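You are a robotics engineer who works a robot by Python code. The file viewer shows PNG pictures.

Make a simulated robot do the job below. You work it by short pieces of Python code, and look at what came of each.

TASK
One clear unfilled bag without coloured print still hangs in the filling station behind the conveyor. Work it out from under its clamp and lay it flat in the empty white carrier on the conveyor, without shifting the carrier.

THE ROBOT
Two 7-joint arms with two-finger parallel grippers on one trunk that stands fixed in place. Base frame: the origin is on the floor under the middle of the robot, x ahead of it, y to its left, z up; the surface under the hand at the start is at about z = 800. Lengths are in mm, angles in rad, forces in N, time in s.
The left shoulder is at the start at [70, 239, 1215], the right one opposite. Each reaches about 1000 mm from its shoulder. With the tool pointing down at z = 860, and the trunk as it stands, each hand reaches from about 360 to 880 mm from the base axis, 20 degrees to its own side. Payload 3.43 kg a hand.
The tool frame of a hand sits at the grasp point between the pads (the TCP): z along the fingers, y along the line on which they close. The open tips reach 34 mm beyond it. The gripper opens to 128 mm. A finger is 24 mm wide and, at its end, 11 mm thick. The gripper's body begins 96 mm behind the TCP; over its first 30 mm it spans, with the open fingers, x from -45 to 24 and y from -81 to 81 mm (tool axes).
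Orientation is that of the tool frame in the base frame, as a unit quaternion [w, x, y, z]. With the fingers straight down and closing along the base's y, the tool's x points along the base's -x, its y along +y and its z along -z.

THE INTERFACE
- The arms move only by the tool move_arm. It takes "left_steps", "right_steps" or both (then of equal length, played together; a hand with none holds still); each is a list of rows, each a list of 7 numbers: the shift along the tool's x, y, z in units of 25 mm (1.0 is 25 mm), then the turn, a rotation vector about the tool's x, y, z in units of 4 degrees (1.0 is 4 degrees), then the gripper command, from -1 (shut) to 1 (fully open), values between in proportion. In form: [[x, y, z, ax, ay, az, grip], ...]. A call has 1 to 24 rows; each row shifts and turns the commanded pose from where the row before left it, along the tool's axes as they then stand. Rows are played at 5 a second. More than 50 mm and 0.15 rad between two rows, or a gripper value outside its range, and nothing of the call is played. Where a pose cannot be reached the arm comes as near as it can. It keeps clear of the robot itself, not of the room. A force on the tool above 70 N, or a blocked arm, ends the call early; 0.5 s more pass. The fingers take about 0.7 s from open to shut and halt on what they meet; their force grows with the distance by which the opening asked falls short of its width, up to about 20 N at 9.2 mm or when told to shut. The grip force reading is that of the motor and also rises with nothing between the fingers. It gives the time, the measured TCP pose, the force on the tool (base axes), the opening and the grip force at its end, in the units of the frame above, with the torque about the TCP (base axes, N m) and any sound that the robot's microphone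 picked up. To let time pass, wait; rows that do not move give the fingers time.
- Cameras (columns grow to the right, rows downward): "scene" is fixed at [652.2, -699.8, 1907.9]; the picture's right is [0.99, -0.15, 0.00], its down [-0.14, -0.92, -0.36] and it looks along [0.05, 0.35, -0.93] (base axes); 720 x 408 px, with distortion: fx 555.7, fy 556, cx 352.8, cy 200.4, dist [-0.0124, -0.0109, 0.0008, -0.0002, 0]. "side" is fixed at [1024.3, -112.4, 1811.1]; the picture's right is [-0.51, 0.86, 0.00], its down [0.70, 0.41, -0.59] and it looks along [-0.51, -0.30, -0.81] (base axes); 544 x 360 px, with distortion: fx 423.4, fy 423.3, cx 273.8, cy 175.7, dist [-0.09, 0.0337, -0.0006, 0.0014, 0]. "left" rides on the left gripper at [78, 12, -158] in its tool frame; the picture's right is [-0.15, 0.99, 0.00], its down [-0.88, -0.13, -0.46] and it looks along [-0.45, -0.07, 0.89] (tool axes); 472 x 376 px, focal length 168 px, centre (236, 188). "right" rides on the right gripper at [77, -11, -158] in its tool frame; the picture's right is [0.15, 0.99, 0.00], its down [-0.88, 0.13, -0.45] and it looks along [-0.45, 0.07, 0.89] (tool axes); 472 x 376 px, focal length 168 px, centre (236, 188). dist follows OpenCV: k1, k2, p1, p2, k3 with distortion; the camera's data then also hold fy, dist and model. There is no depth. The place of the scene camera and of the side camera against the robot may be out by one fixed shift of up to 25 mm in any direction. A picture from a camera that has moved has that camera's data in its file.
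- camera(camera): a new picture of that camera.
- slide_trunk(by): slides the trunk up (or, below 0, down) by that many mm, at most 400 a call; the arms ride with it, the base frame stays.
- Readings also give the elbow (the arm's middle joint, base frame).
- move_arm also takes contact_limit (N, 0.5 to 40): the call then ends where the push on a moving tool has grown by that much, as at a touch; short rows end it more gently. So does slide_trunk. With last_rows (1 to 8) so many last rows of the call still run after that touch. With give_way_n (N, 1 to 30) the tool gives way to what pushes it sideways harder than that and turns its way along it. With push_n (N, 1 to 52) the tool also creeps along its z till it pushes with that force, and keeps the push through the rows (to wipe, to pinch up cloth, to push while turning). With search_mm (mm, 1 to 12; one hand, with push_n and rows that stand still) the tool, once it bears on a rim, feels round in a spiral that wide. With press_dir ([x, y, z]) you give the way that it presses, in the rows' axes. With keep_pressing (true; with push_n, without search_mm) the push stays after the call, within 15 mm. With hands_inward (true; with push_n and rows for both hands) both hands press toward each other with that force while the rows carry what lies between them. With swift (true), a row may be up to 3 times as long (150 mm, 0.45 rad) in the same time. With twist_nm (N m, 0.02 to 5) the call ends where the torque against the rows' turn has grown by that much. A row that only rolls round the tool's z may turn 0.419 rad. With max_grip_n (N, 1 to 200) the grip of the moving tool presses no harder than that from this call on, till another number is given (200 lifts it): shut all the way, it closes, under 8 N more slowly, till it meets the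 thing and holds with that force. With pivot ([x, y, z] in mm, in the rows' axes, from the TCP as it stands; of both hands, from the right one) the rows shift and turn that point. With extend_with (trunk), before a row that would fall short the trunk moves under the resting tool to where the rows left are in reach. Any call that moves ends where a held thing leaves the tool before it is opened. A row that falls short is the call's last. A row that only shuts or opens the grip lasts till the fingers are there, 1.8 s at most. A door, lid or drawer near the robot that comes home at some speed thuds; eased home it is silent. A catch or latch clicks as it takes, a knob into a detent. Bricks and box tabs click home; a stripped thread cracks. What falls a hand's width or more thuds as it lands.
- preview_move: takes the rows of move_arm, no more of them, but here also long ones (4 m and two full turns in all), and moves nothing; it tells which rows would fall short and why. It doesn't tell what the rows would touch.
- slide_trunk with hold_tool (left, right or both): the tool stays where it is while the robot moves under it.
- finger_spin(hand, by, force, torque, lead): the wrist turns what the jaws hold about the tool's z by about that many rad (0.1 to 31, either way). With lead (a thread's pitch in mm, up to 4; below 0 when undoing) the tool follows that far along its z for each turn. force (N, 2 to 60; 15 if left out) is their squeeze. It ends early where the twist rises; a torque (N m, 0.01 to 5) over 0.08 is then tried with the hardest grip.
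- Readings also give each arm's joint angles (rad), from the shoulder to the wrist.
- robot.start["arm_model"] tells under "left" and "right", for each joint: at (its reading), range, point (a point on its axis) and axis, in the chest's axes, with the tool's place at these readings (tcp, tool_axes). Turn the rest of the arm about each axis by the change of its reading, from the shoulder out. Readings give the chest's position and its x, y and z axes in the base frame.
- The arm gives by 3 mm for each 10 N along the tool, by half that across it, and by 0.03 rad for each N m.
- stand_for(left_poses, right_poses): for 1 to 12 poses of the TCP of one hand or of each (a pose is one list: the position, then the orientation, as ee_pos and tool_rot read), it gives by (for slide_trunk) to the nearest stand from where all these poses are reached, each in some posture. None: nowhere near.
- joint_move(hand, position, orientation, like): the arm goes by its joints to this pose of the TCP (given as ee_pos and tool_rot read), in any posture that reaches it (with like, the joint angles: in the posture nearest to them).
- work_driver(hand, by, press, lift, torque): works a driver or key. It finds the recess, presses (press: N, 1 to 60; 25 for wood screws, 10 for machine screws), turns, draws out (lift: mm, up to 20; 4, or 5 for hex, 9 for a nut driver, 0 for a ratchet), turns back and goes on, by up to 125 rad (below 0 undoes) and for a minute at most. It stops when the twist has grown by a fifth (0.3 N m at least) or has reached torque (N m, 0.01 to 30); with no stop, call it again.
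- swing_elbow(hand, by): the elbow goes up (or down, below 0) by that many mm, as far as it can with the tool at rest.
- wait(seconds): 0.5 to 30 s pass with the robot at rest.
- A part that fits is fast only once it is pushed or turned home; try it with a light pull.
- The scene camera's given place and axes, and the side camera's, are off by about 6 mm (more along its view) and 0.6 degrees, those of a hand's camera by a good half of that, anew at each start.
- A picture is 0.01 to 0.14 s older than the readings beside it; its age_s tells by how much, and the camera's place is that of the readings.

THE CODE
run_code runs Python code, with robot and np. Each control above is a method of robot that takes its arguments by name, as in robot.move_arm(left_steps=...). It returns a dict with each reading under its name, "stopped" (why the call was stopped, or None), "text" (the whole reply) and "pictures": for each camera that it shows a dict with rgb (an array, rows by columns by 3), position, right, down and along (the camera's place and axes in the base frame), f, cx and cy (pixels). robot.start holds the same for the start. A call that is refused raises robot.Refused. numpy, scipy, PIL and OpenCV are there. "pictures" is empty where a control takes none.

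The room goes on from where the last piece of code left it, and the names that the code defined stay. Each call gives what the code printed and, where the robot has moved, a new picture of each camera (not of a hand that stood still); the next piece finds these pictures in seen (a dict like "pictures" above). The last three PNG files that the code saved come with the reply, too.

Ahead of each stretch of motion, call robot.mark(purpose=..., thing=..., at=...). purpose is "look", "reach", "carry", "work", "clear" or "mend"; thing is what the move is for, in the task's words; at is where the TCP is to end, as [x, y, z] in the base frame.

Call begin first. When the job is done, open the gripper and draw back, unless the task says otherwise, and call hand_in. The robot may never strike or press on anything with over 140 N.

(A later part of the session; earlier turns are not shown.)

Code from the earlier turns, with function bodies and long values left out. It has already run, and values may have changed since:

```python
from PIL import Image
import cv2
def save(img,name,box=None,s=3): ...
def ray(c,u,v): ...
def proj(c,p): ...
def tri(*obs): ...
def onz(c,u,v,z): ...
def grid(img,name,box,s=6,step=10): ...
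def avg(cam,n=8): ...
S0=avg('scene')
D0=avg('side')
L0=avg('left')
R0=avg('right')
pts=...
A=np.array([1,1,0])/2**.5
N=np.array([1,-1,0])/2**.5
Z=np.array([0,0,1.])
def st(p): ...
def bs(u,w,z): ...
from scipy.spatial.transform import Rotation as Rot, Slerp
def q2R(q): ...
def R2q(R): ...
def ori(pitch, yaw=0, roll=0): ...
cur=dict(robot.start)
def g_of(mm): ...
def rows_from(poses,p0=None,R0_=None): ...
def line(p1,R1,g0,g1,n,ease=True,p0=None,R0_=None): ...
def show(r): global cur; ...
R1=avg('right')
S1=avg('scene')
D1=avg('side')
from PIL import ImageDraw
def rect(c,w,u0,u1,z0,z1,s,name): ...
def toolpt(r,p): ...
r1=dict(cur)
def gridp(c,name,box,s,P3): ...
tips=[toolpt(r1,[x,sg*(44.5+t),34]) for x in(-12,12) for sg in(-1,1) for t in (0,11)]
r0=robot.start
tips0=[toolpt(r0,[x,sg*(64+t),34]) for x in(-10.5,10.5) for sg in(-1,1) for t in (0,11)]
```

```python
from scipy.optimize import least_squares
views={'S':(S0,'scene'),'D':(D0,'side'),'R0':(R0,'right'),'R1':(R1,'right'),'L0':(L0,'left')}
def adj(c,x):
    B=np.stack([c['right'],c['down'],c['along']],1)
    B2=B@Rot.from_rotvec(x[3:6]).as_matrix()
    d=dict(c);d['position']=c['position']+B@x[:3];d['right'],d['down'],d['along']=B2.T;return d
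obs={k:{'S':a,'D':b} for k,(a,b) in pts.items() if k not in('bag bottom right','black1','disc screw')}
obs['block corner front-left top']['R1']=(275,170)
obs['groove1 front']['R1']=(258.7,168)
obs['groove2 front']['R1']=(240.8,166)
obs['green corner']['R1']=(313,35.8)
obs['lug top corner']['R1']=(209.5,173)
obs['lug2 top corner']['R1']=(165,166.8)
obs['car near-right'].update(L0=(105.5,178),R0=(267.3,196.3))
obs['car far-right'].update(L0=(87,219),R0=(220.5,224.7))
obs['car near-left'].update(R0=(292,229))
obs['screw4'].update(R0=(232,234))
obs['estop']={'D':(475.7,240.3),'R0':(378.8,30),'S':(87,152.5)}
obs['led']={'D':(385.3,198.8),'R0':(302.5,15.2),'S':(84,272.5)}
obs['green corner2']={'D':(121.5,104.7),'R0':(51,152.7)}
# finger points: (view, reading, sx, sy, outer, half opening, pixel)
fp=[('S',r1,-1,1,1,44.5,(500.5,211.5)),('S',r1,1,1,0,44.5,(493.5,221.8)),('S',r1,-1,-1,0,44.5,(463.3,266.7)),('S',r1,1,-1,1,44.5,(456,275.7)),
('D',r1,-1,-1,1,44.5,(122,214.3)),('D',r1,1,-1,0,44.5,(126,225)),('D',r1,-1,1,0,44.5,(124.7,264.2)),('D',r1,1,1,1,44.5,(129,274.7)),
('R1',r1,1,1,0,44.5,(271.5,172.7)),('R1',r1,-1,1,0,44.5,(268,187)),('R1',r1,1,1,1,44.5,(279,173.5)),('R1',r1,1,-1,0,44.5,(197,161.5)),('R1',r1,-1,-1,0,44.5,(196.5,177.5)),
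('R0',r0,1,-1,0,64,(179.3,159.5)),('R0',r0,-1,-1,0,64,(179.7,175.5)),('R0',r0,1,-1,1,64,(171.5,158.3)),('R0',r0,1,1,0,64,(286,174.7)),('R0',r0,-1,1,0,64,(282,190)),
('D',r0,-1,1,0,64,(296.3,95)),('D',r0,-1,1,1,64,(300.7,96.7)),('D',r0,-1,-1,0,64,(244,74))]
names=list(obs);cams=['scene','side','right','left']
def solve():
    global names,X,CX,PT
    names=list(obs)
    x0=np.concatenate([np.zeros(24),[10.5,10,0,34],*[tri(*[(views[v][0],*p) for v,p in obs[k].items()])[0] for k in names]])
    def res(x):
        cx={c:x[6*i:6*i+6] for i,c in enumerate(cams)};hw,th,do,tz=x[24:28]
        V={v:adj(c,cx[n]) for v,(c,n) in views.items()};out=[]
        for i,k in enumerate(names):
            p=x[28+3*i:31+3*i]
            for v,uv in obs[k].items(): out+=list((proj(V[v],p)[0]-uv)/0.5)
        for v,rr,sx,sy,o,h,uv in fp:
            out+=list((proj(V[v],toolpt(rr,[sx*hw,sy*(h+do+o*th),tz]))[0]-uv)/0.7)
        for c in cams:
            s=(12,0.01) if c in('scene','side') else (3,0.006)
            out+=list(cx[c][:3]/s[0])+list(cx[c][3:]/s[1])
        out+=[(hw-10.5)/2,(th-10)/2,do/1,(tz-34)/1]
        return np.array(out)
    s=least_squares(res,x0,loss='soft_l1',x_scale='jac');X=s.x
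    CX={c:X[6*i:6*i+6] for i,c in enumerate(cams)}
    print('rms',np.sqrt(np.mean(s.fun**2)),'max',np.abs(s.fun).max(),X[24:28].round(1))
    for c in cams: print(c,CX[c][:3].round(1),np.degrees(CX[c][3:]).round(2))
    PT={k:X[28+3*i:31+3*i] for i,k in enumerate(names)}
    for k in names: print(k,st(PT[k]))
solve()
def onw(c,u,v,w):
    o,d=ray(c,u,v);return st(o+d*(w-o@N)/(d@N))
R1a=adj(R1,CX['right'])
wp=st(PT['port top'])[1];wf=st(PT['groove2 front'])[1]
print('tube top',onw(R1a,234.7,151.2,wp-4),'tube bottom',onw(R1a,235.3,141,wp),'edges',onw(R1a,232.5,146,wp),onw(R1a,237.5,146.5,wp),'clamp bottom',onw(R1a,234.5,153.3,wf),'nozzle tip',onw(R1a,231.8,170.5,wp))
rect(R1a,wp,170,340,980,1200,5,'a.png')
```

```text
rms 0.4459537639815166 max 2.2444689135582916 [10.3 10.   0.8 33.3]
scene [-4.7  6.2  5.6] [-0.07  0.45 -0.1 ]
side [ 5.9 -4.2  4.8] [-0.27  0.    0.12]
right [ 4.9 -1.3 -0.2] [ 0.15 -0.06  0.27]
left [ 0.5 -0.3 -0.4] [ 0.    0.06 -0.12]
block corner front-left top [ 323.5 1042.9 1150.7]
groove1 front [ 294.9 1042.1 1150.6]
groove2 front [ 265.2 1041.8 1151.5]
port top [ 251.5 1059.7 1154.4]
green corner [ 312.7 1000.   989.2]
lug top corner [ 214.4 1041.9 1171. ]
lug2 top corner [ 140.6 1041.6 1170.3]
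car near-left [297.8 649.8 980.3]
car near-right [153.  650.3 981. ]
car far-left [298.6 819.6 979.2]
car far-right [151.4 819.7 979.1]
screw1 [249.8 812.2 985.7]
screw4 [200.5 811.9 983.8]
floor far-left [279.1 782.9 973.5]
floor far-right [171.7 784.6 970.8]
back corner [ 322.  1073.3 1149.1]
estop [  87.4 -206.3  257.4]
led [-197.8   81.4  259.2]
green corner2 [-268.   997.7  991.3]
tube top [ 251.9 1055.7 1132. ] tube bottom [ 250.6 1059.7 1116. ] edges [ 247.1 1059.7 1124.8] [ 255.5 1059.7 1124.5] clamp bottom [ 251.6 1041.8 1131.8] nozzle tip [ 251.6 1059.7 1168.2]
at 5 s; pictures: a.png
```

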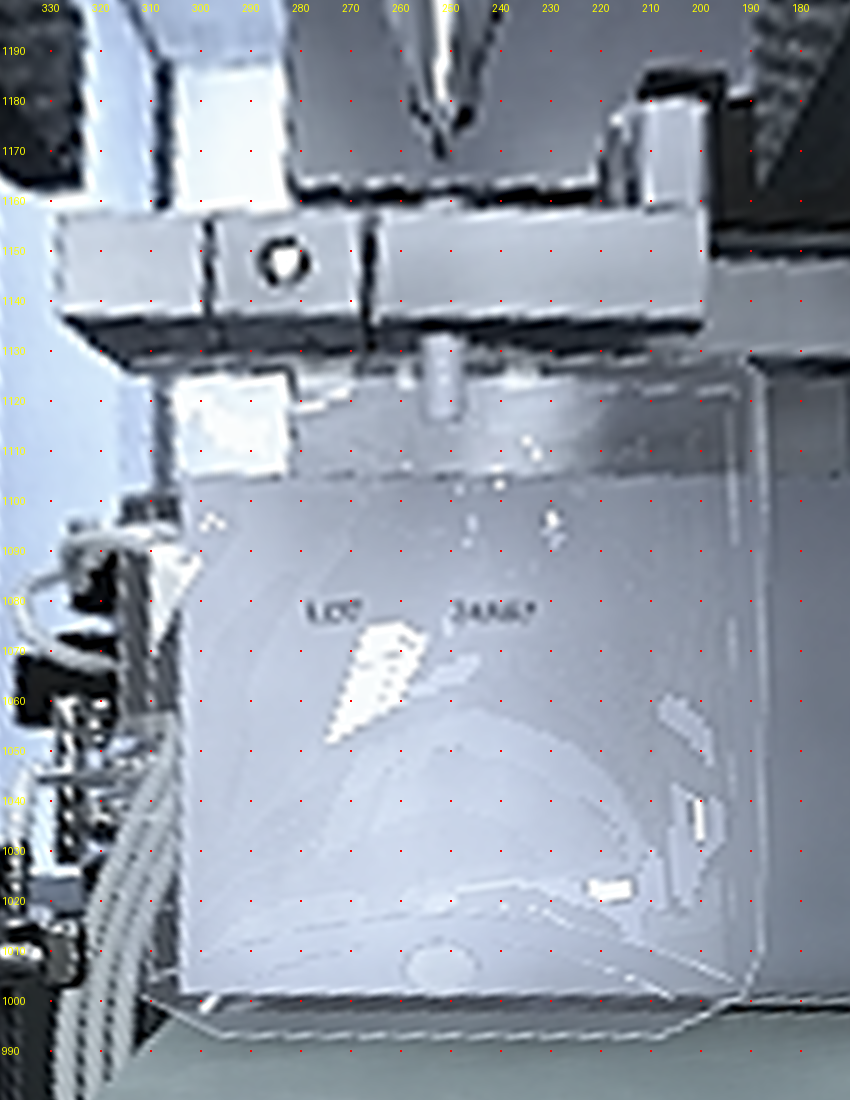

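```python
robot.mark(purpose='reach',thing='clear unfilled bag',at=[float(x) for x in bs(251.5,1030,1116.5)])
r=robot.move_arm(right_steps=rows_from(line(bs(251.5,1003,1116.5),ori(0),g_of(80),g_of(26),5)));show(r)
r2=dict(cur)
R2=avg('right');S2=avg('scene');D2=avg('side')
R2a=adj(R2,CX['right'])
rect(R2a,wp,170,340,980,1200,5,'a.png')
grid(R2['rgb'],'b.png',(180,140,300,215),s=10)
grid(D2['rgb'],'c.png',(40,200,170,330),s=8)
```

```text
t 6.4 stopped None uwz [ 249.9 1002.3 1115.7] zaxis [-0.004  1.    -0.004] yaxis [1.    0.004 0.002] F(uwz) [-0.3  0.3 -0.5] T [-0.05, 0.03, 0.02] open 25.9 gf 0.1
 joints [1.815, 0.595, -2.375, 1.244, -2.859, 1.278, -1.007] elbow [431.8, -462.2, 1281.4] chest [5.9, -2.1, 1214.1]
at 6 s; pictures: scene, right, side, a.png, b.png, c.png
```

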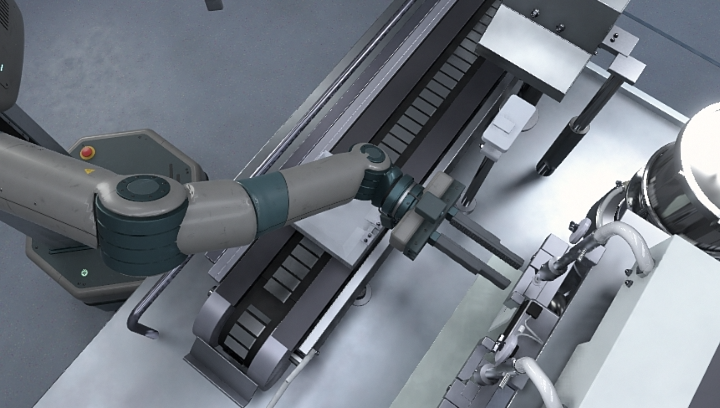

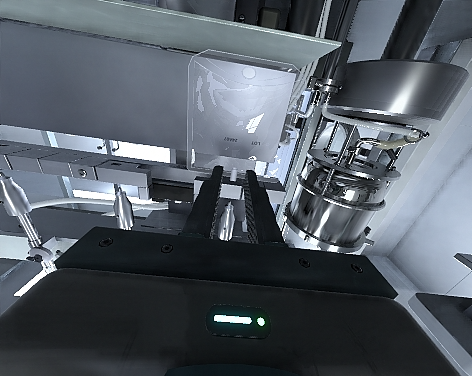

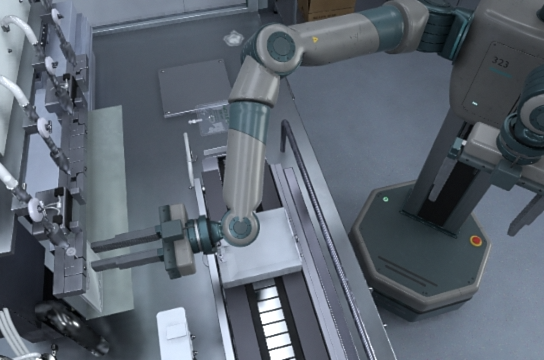

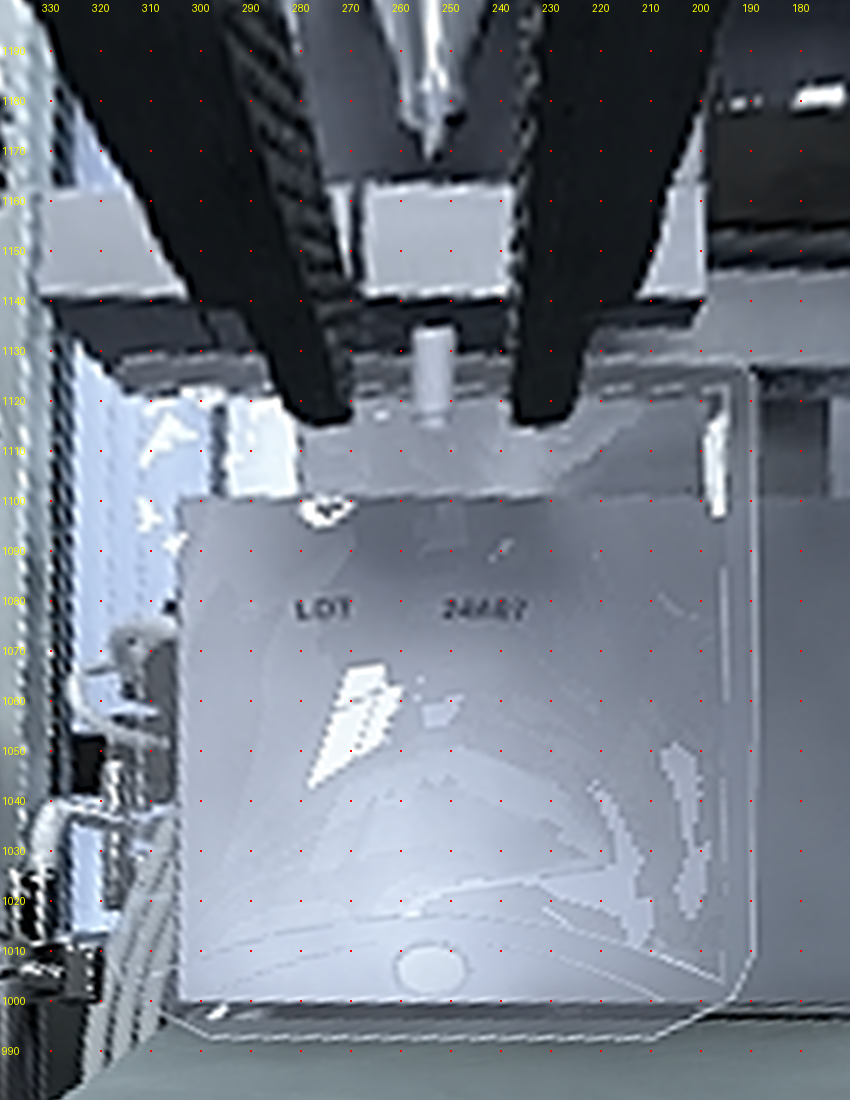

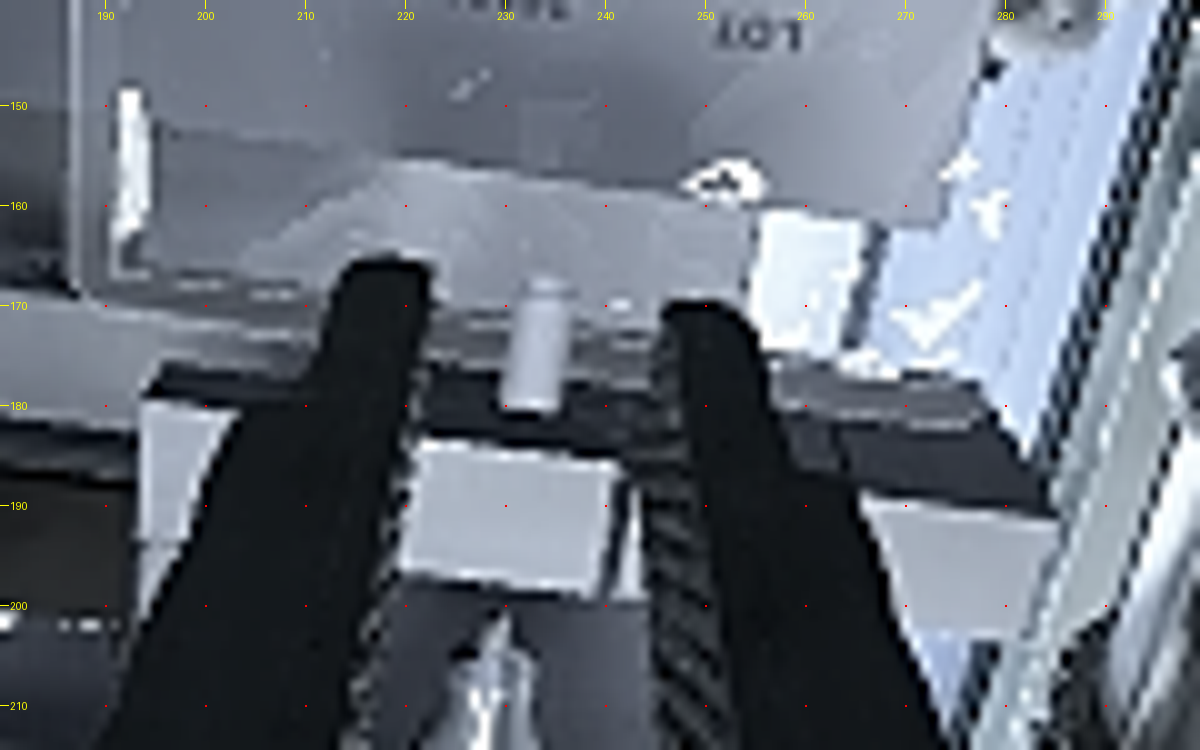

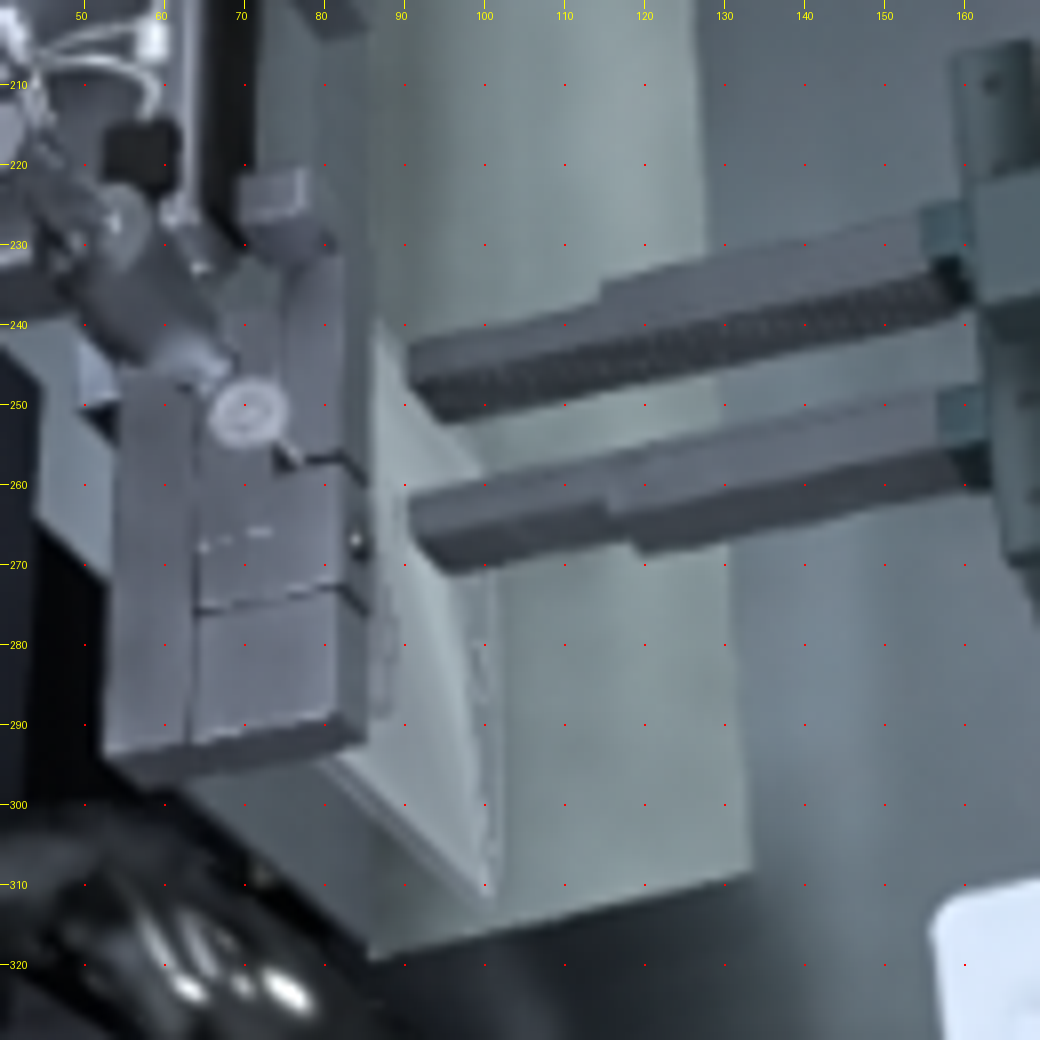

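```python
ws=[1007,1012,1016,1019,1021,1023,1025,1027,1029,1031,1033]
path=[(bs(252.5,w,1117.3),ori(0),g_of(20)) for w in ws]
r=robot.move_arm(right_steps=rows_from(path),contact_limit=2.5);show(r);print(r['text'])
R3=avg('right');S3=avg('scene');D3=avg('side')
R3a=adj(R3,CX['right'])
rect(R3a,wp,170,340,980,1200,5,'a.png')
grid(S3['rgb'],'b.png',(470,210,620,370),s=7)
grid(D3['rgb'],'c.png',(40,200,170,330),s=8)
```

```text
t 7.8 stopped stopped in row 5 (right hand): the force on the tool changed by as much as was asked; the commanded pose now lies on the row's line, as far along as the tool got uwz [ 253.2 1014.1 1118. ] zaxis [0.002 1.    0.005] yaxis [ 1.    -0.002 -0.001] F(uwz) [ 0.1  0.8 -1.8] T [0.08, 0.01, 0.02] open 20.3 gf 0.0
 joints [1.801, 0.586, -2.375, 1.192, -2.869, 1.237, -1.009] elbow [437.2, -454.7, 1275.8] chest [6.2, -2.4, 1214.1]
clock: 7.8
left_ee_pos: [523.0, -7.8, 1218.3]
left_tool_rot: [-0.001, 0.001, 1.0, 0.001]
left_ft_force: [0.7, -0.7, -0.9]
left_wrist_torque: [-0.01, -0.02, -0.02]
left_opening: 128.0
left_gripper_force: 0.1
left_joint angles: [1.84, 0.23, -1.255, 1.677, -1.257, 1.906, -1.599]
left_elbow: [474.9, 307.2, 1335.1]
right_ee_pos: [896.1, -538.0, 1118.0]
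right_tool_rot: [0.655, 0.269, 0.652, -0.271]
right_ft_force: [0.6, -0.5, -1.8]
right_wrist_torque: [0.08, 0.01, 0.02]
right_opening: 20.3
right_gripper_force: 0.0
right_joint angles: [1.801, 0.586, -2.375, 1.192, -2.869, 1.237, -1.009]
right_elbow: [437.2, -454.7, 1275.8]
right joints allow a turn about the tool's z of: [4.014, -2.094]
trunk travel left (down, up): [-695.0, 245.0]
chest position: [6.2, -2.4, 1214.1]
chest axes: [[1.0, 0.0, -0.005], [0.0001, 1.0, 0.0014], [0.005, -0.0014, 1.0]]
stopped in row 5 (right hand): the force on the tool changed by as much as was asked; the commanded pose now lies on the row's line, as far along as the tool got
at 8 s; pictures: scene, right, side, a.png, b.png, c.png
```

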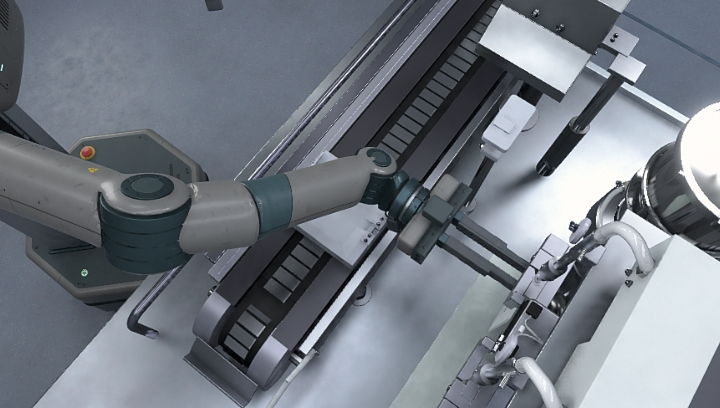

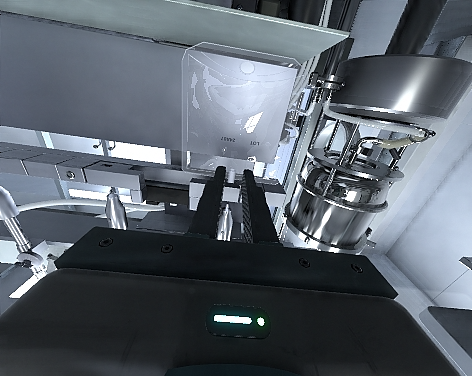

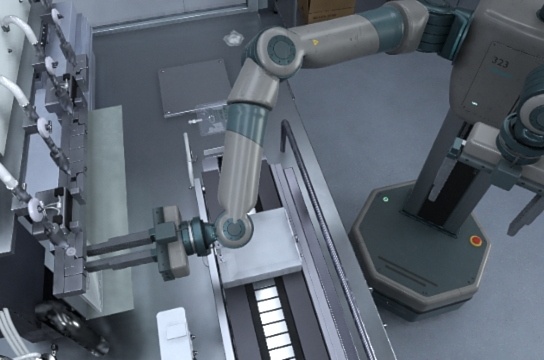

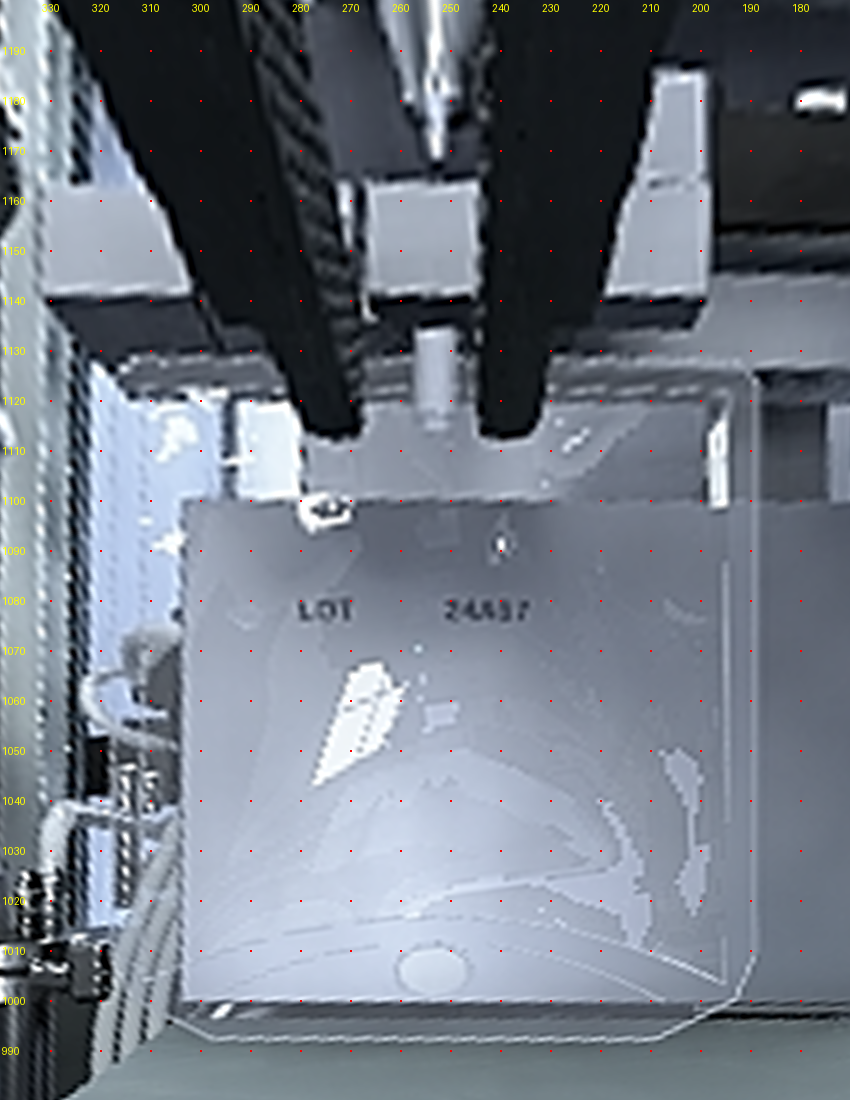

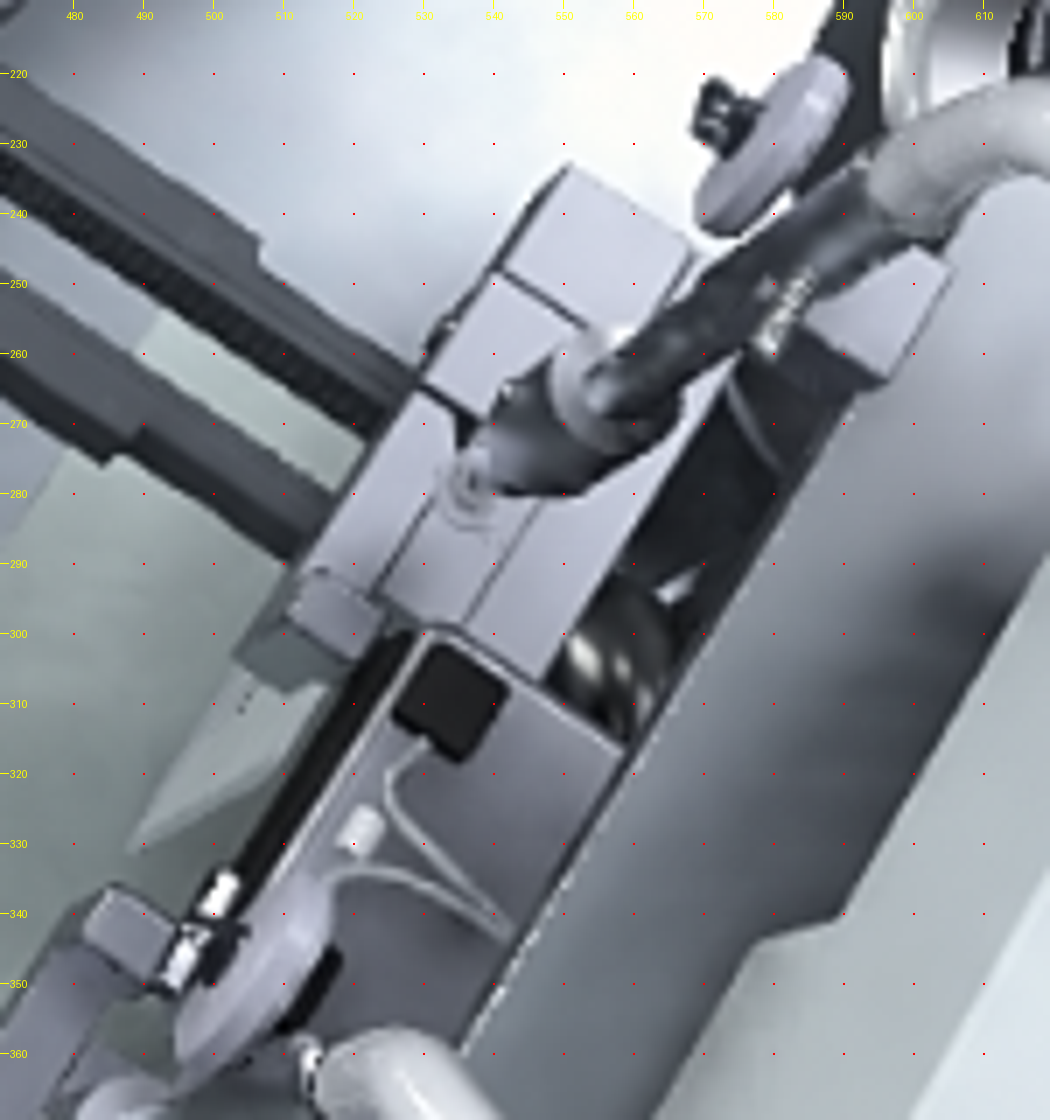

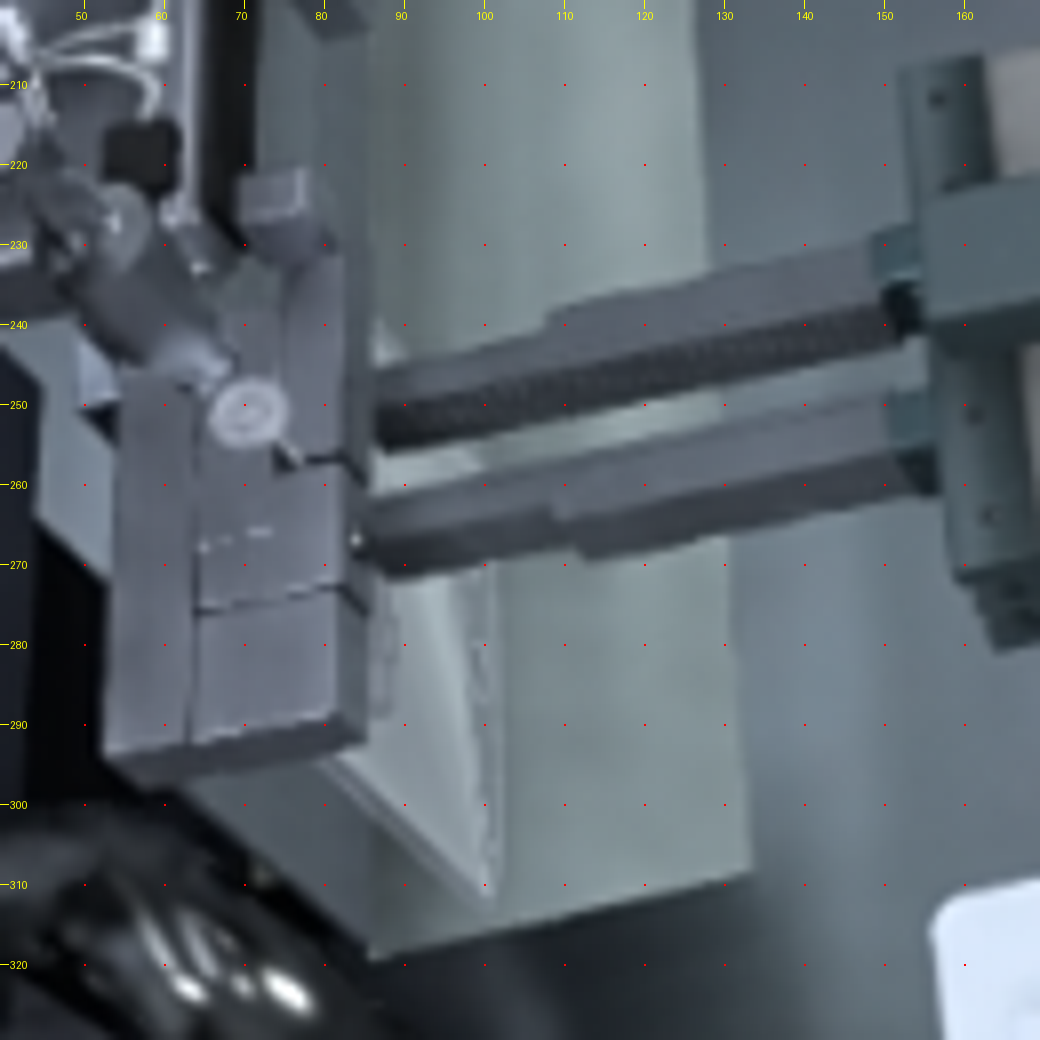

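```python
r=robot.wait(seconds=0.8);show(r)
print(np.abs(S3['rgb'][305:335,485:515].astype(int)-S0['rgb'][305:335,485:515]).mean())
```

```text
t 8.7 stopped None uwz [ 253.2 1013.8 1118. ] zaxis [0.004 1.    0.003] yaxis [ 1.    -0.004 -0.   ] F(uwz) [ 1.2  0.2 -2.6] T [0.11, 0.03, 0.02] open 20.3 gf 0.1
 joints [1.803, 0.588, -2.375, 1.196, -2.869, 1.237, -1.009] elbow [434.6, -458.1, 1276.6] chest [5.9, -1.8, 1212.1]
9.381851851851852
at 9 s; pictures: scene, right, side
```

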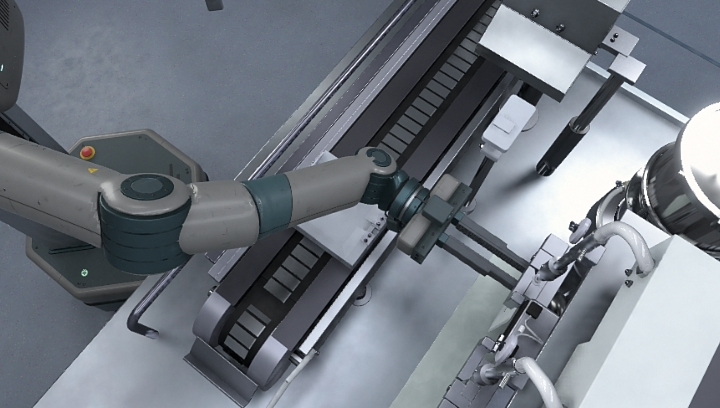

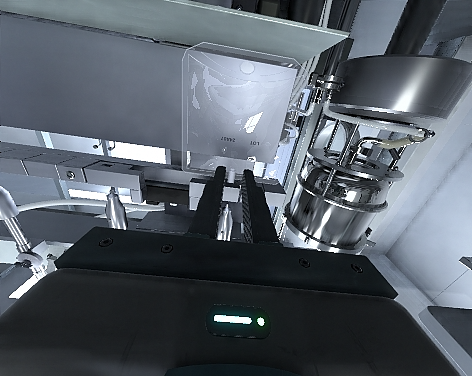

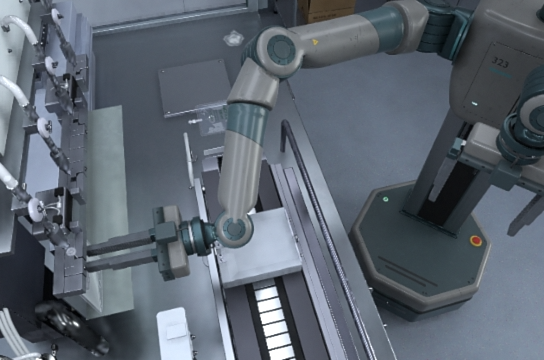

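```python
ws=[1015,1017,1019,1021,1023,1025,1027,1029,1031,1033]
path=[(bs(252.8,w,1115.3),ori(0),g_of(20)) for w in ws]
r=robot.move_arm(right_steps=rows_from(path),contact_limit=3.5);show(r)
def look(n=6):
    global Rn,Sn,Dn,Rna
    Rn=avg('right',n);Sn=avg('scene',n);Dn=avg('side',n)
    Rna=adj(Rn,CX['right'])
    rect(Rna,wp,170,340,980,1200,5,'a.png')
    grid(Sn['rgb'],'b.png',(450,210,600,370),s=6)
    grid(Dn['rgb'],'c.png',(40,200,170,330),s=8)
look()
```

```text
t 11.1 stopped None uwz [ 252.9 1031.5 1116.6] zaxis [0.004 1.    0.003] yaxis [ 1.    -0.004 -0.   ] F(uwz) [ 0.4 -1.1 -0.5] T [-0.03, 0.01, 0.02] open 20.3 gf 0.1
 joints [1.777, 0.572, -2.368, 1.105, -2.866, 1.173, -1.016] elbow [439.8, -450.0, 1268.7] chest [5.4, -1.5, 1212.1]
at 13 s; pictures: scene, right, side, a.png, b.png, c.png
```

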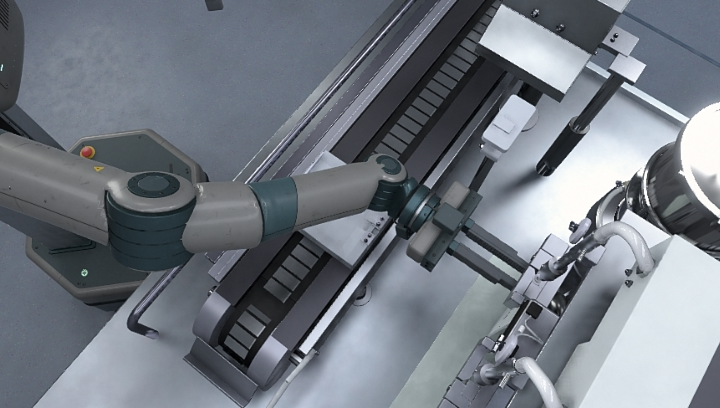

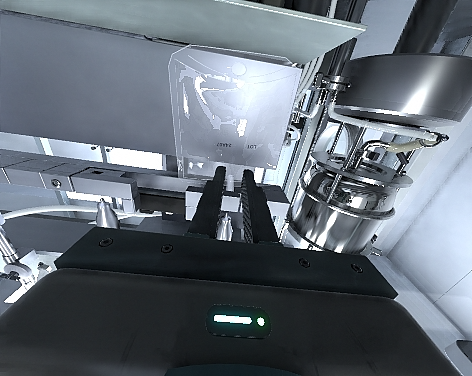

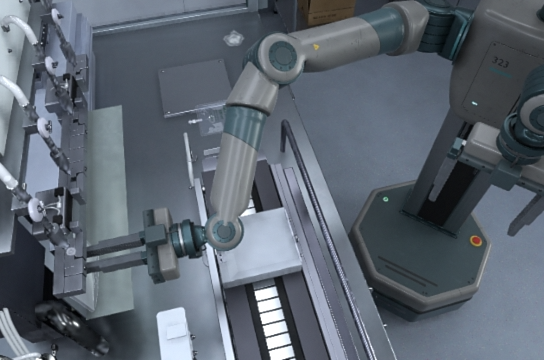

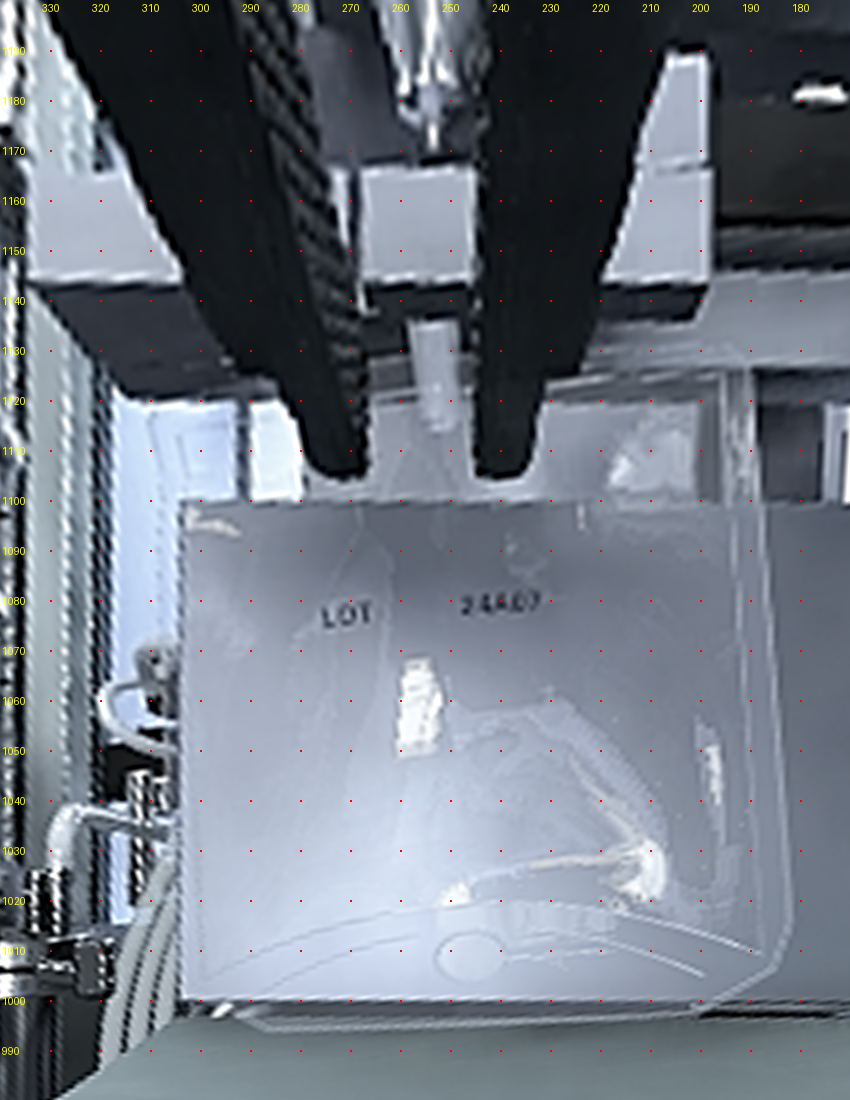

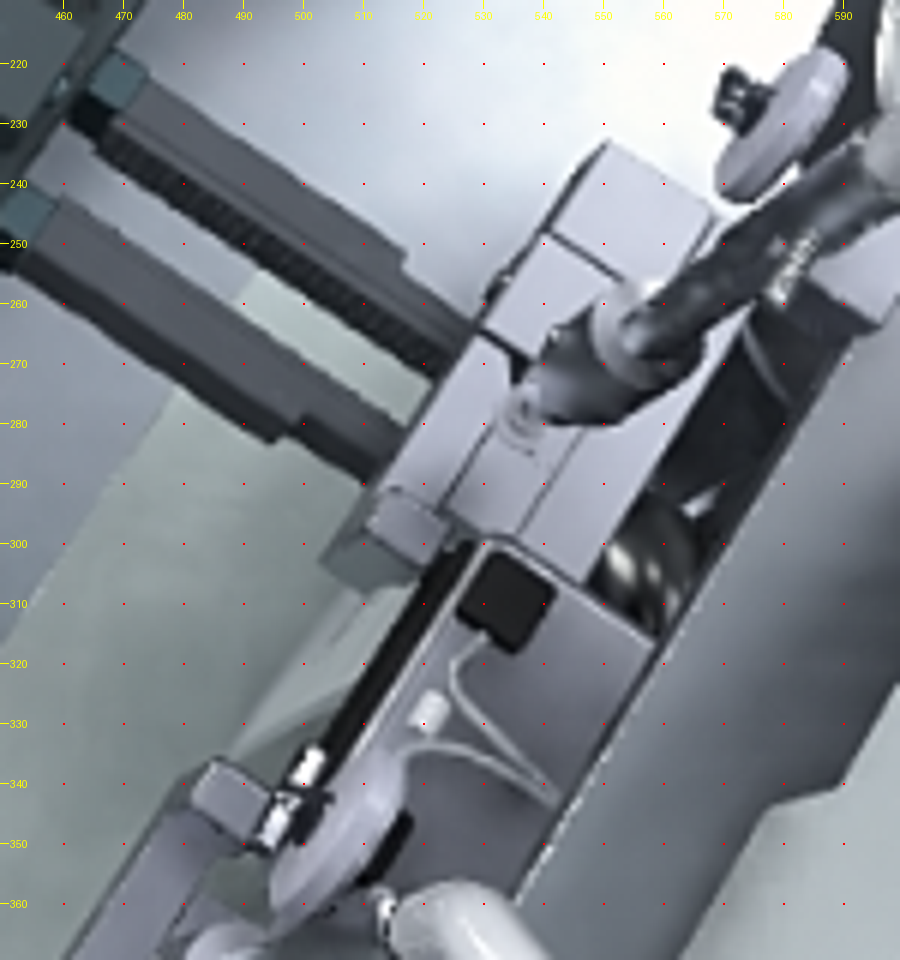

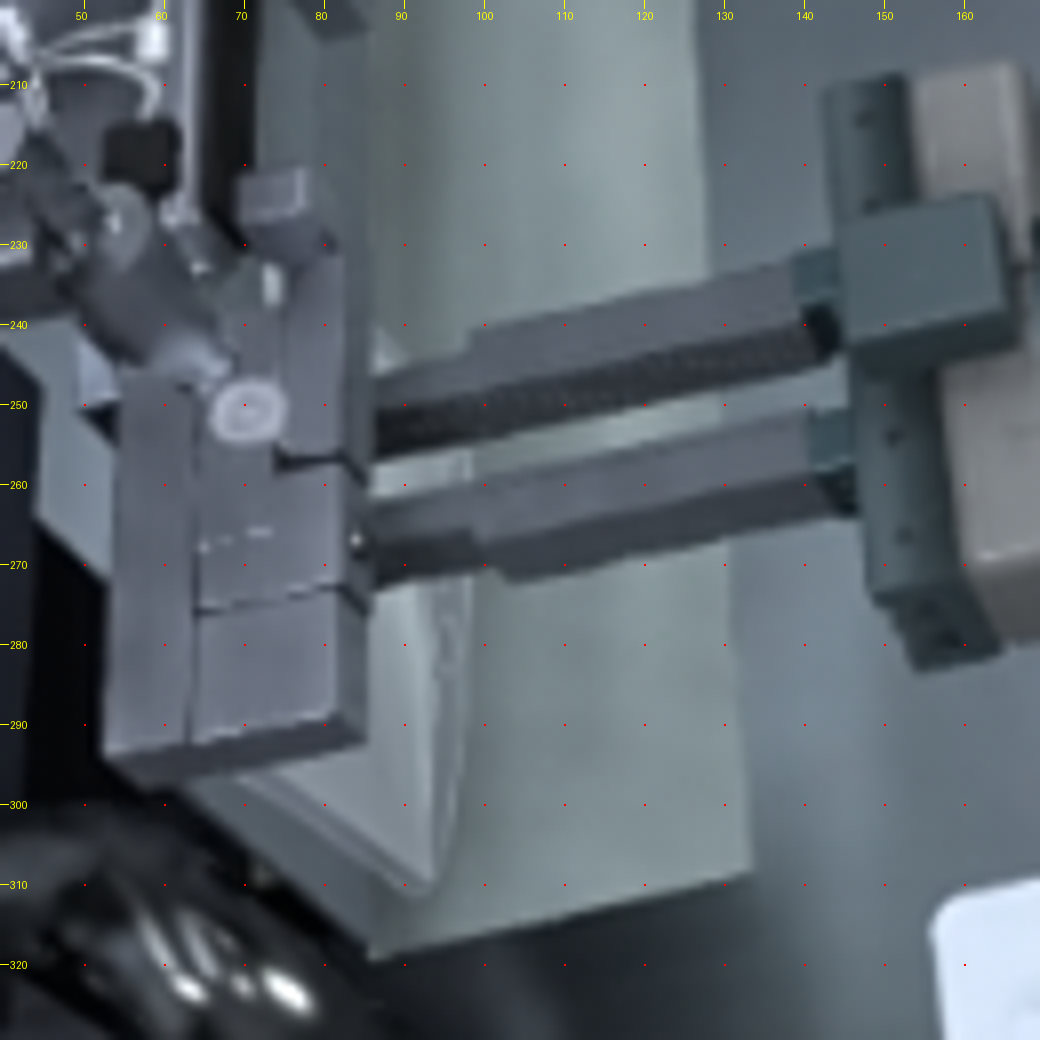

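```python
path=[(bs(253,1033.5,1116.3),ori(0),g_of(20)),(bs(253,1035,1116.3),ori(0),g_of(20)),(bs(253,1035,1116.3),ori(0),-1)]
rows=rows_from(path);rows[-1]=[0,0,0,0,0,0,-1];rows+= [[0,0,0,0,0,0,-1]]*2
r=robot.move_arm(right_steps=rows);show(r)
look()
```

```text
t 20.3 stopped None uwz [ 253.  1033.8 1115.7] zaxis [-0.008  1.     0.   ] yaxis [1.    0.008 0.   ] F(uwz) [-0.8 -0.5 -0.7] T [-0.02, 0.03, -0.02] open 2.0 gf 2.1
 joints [1.772, 0.565, -2.365, 1.084, -2.854, 1.166, -1.026] elbow [441.2, -450.8, 1263.7] chest [5.5, -1.6, 1212.1]
at 21 s; pictures: scene, right, side, a.png, b.png, c.png
```

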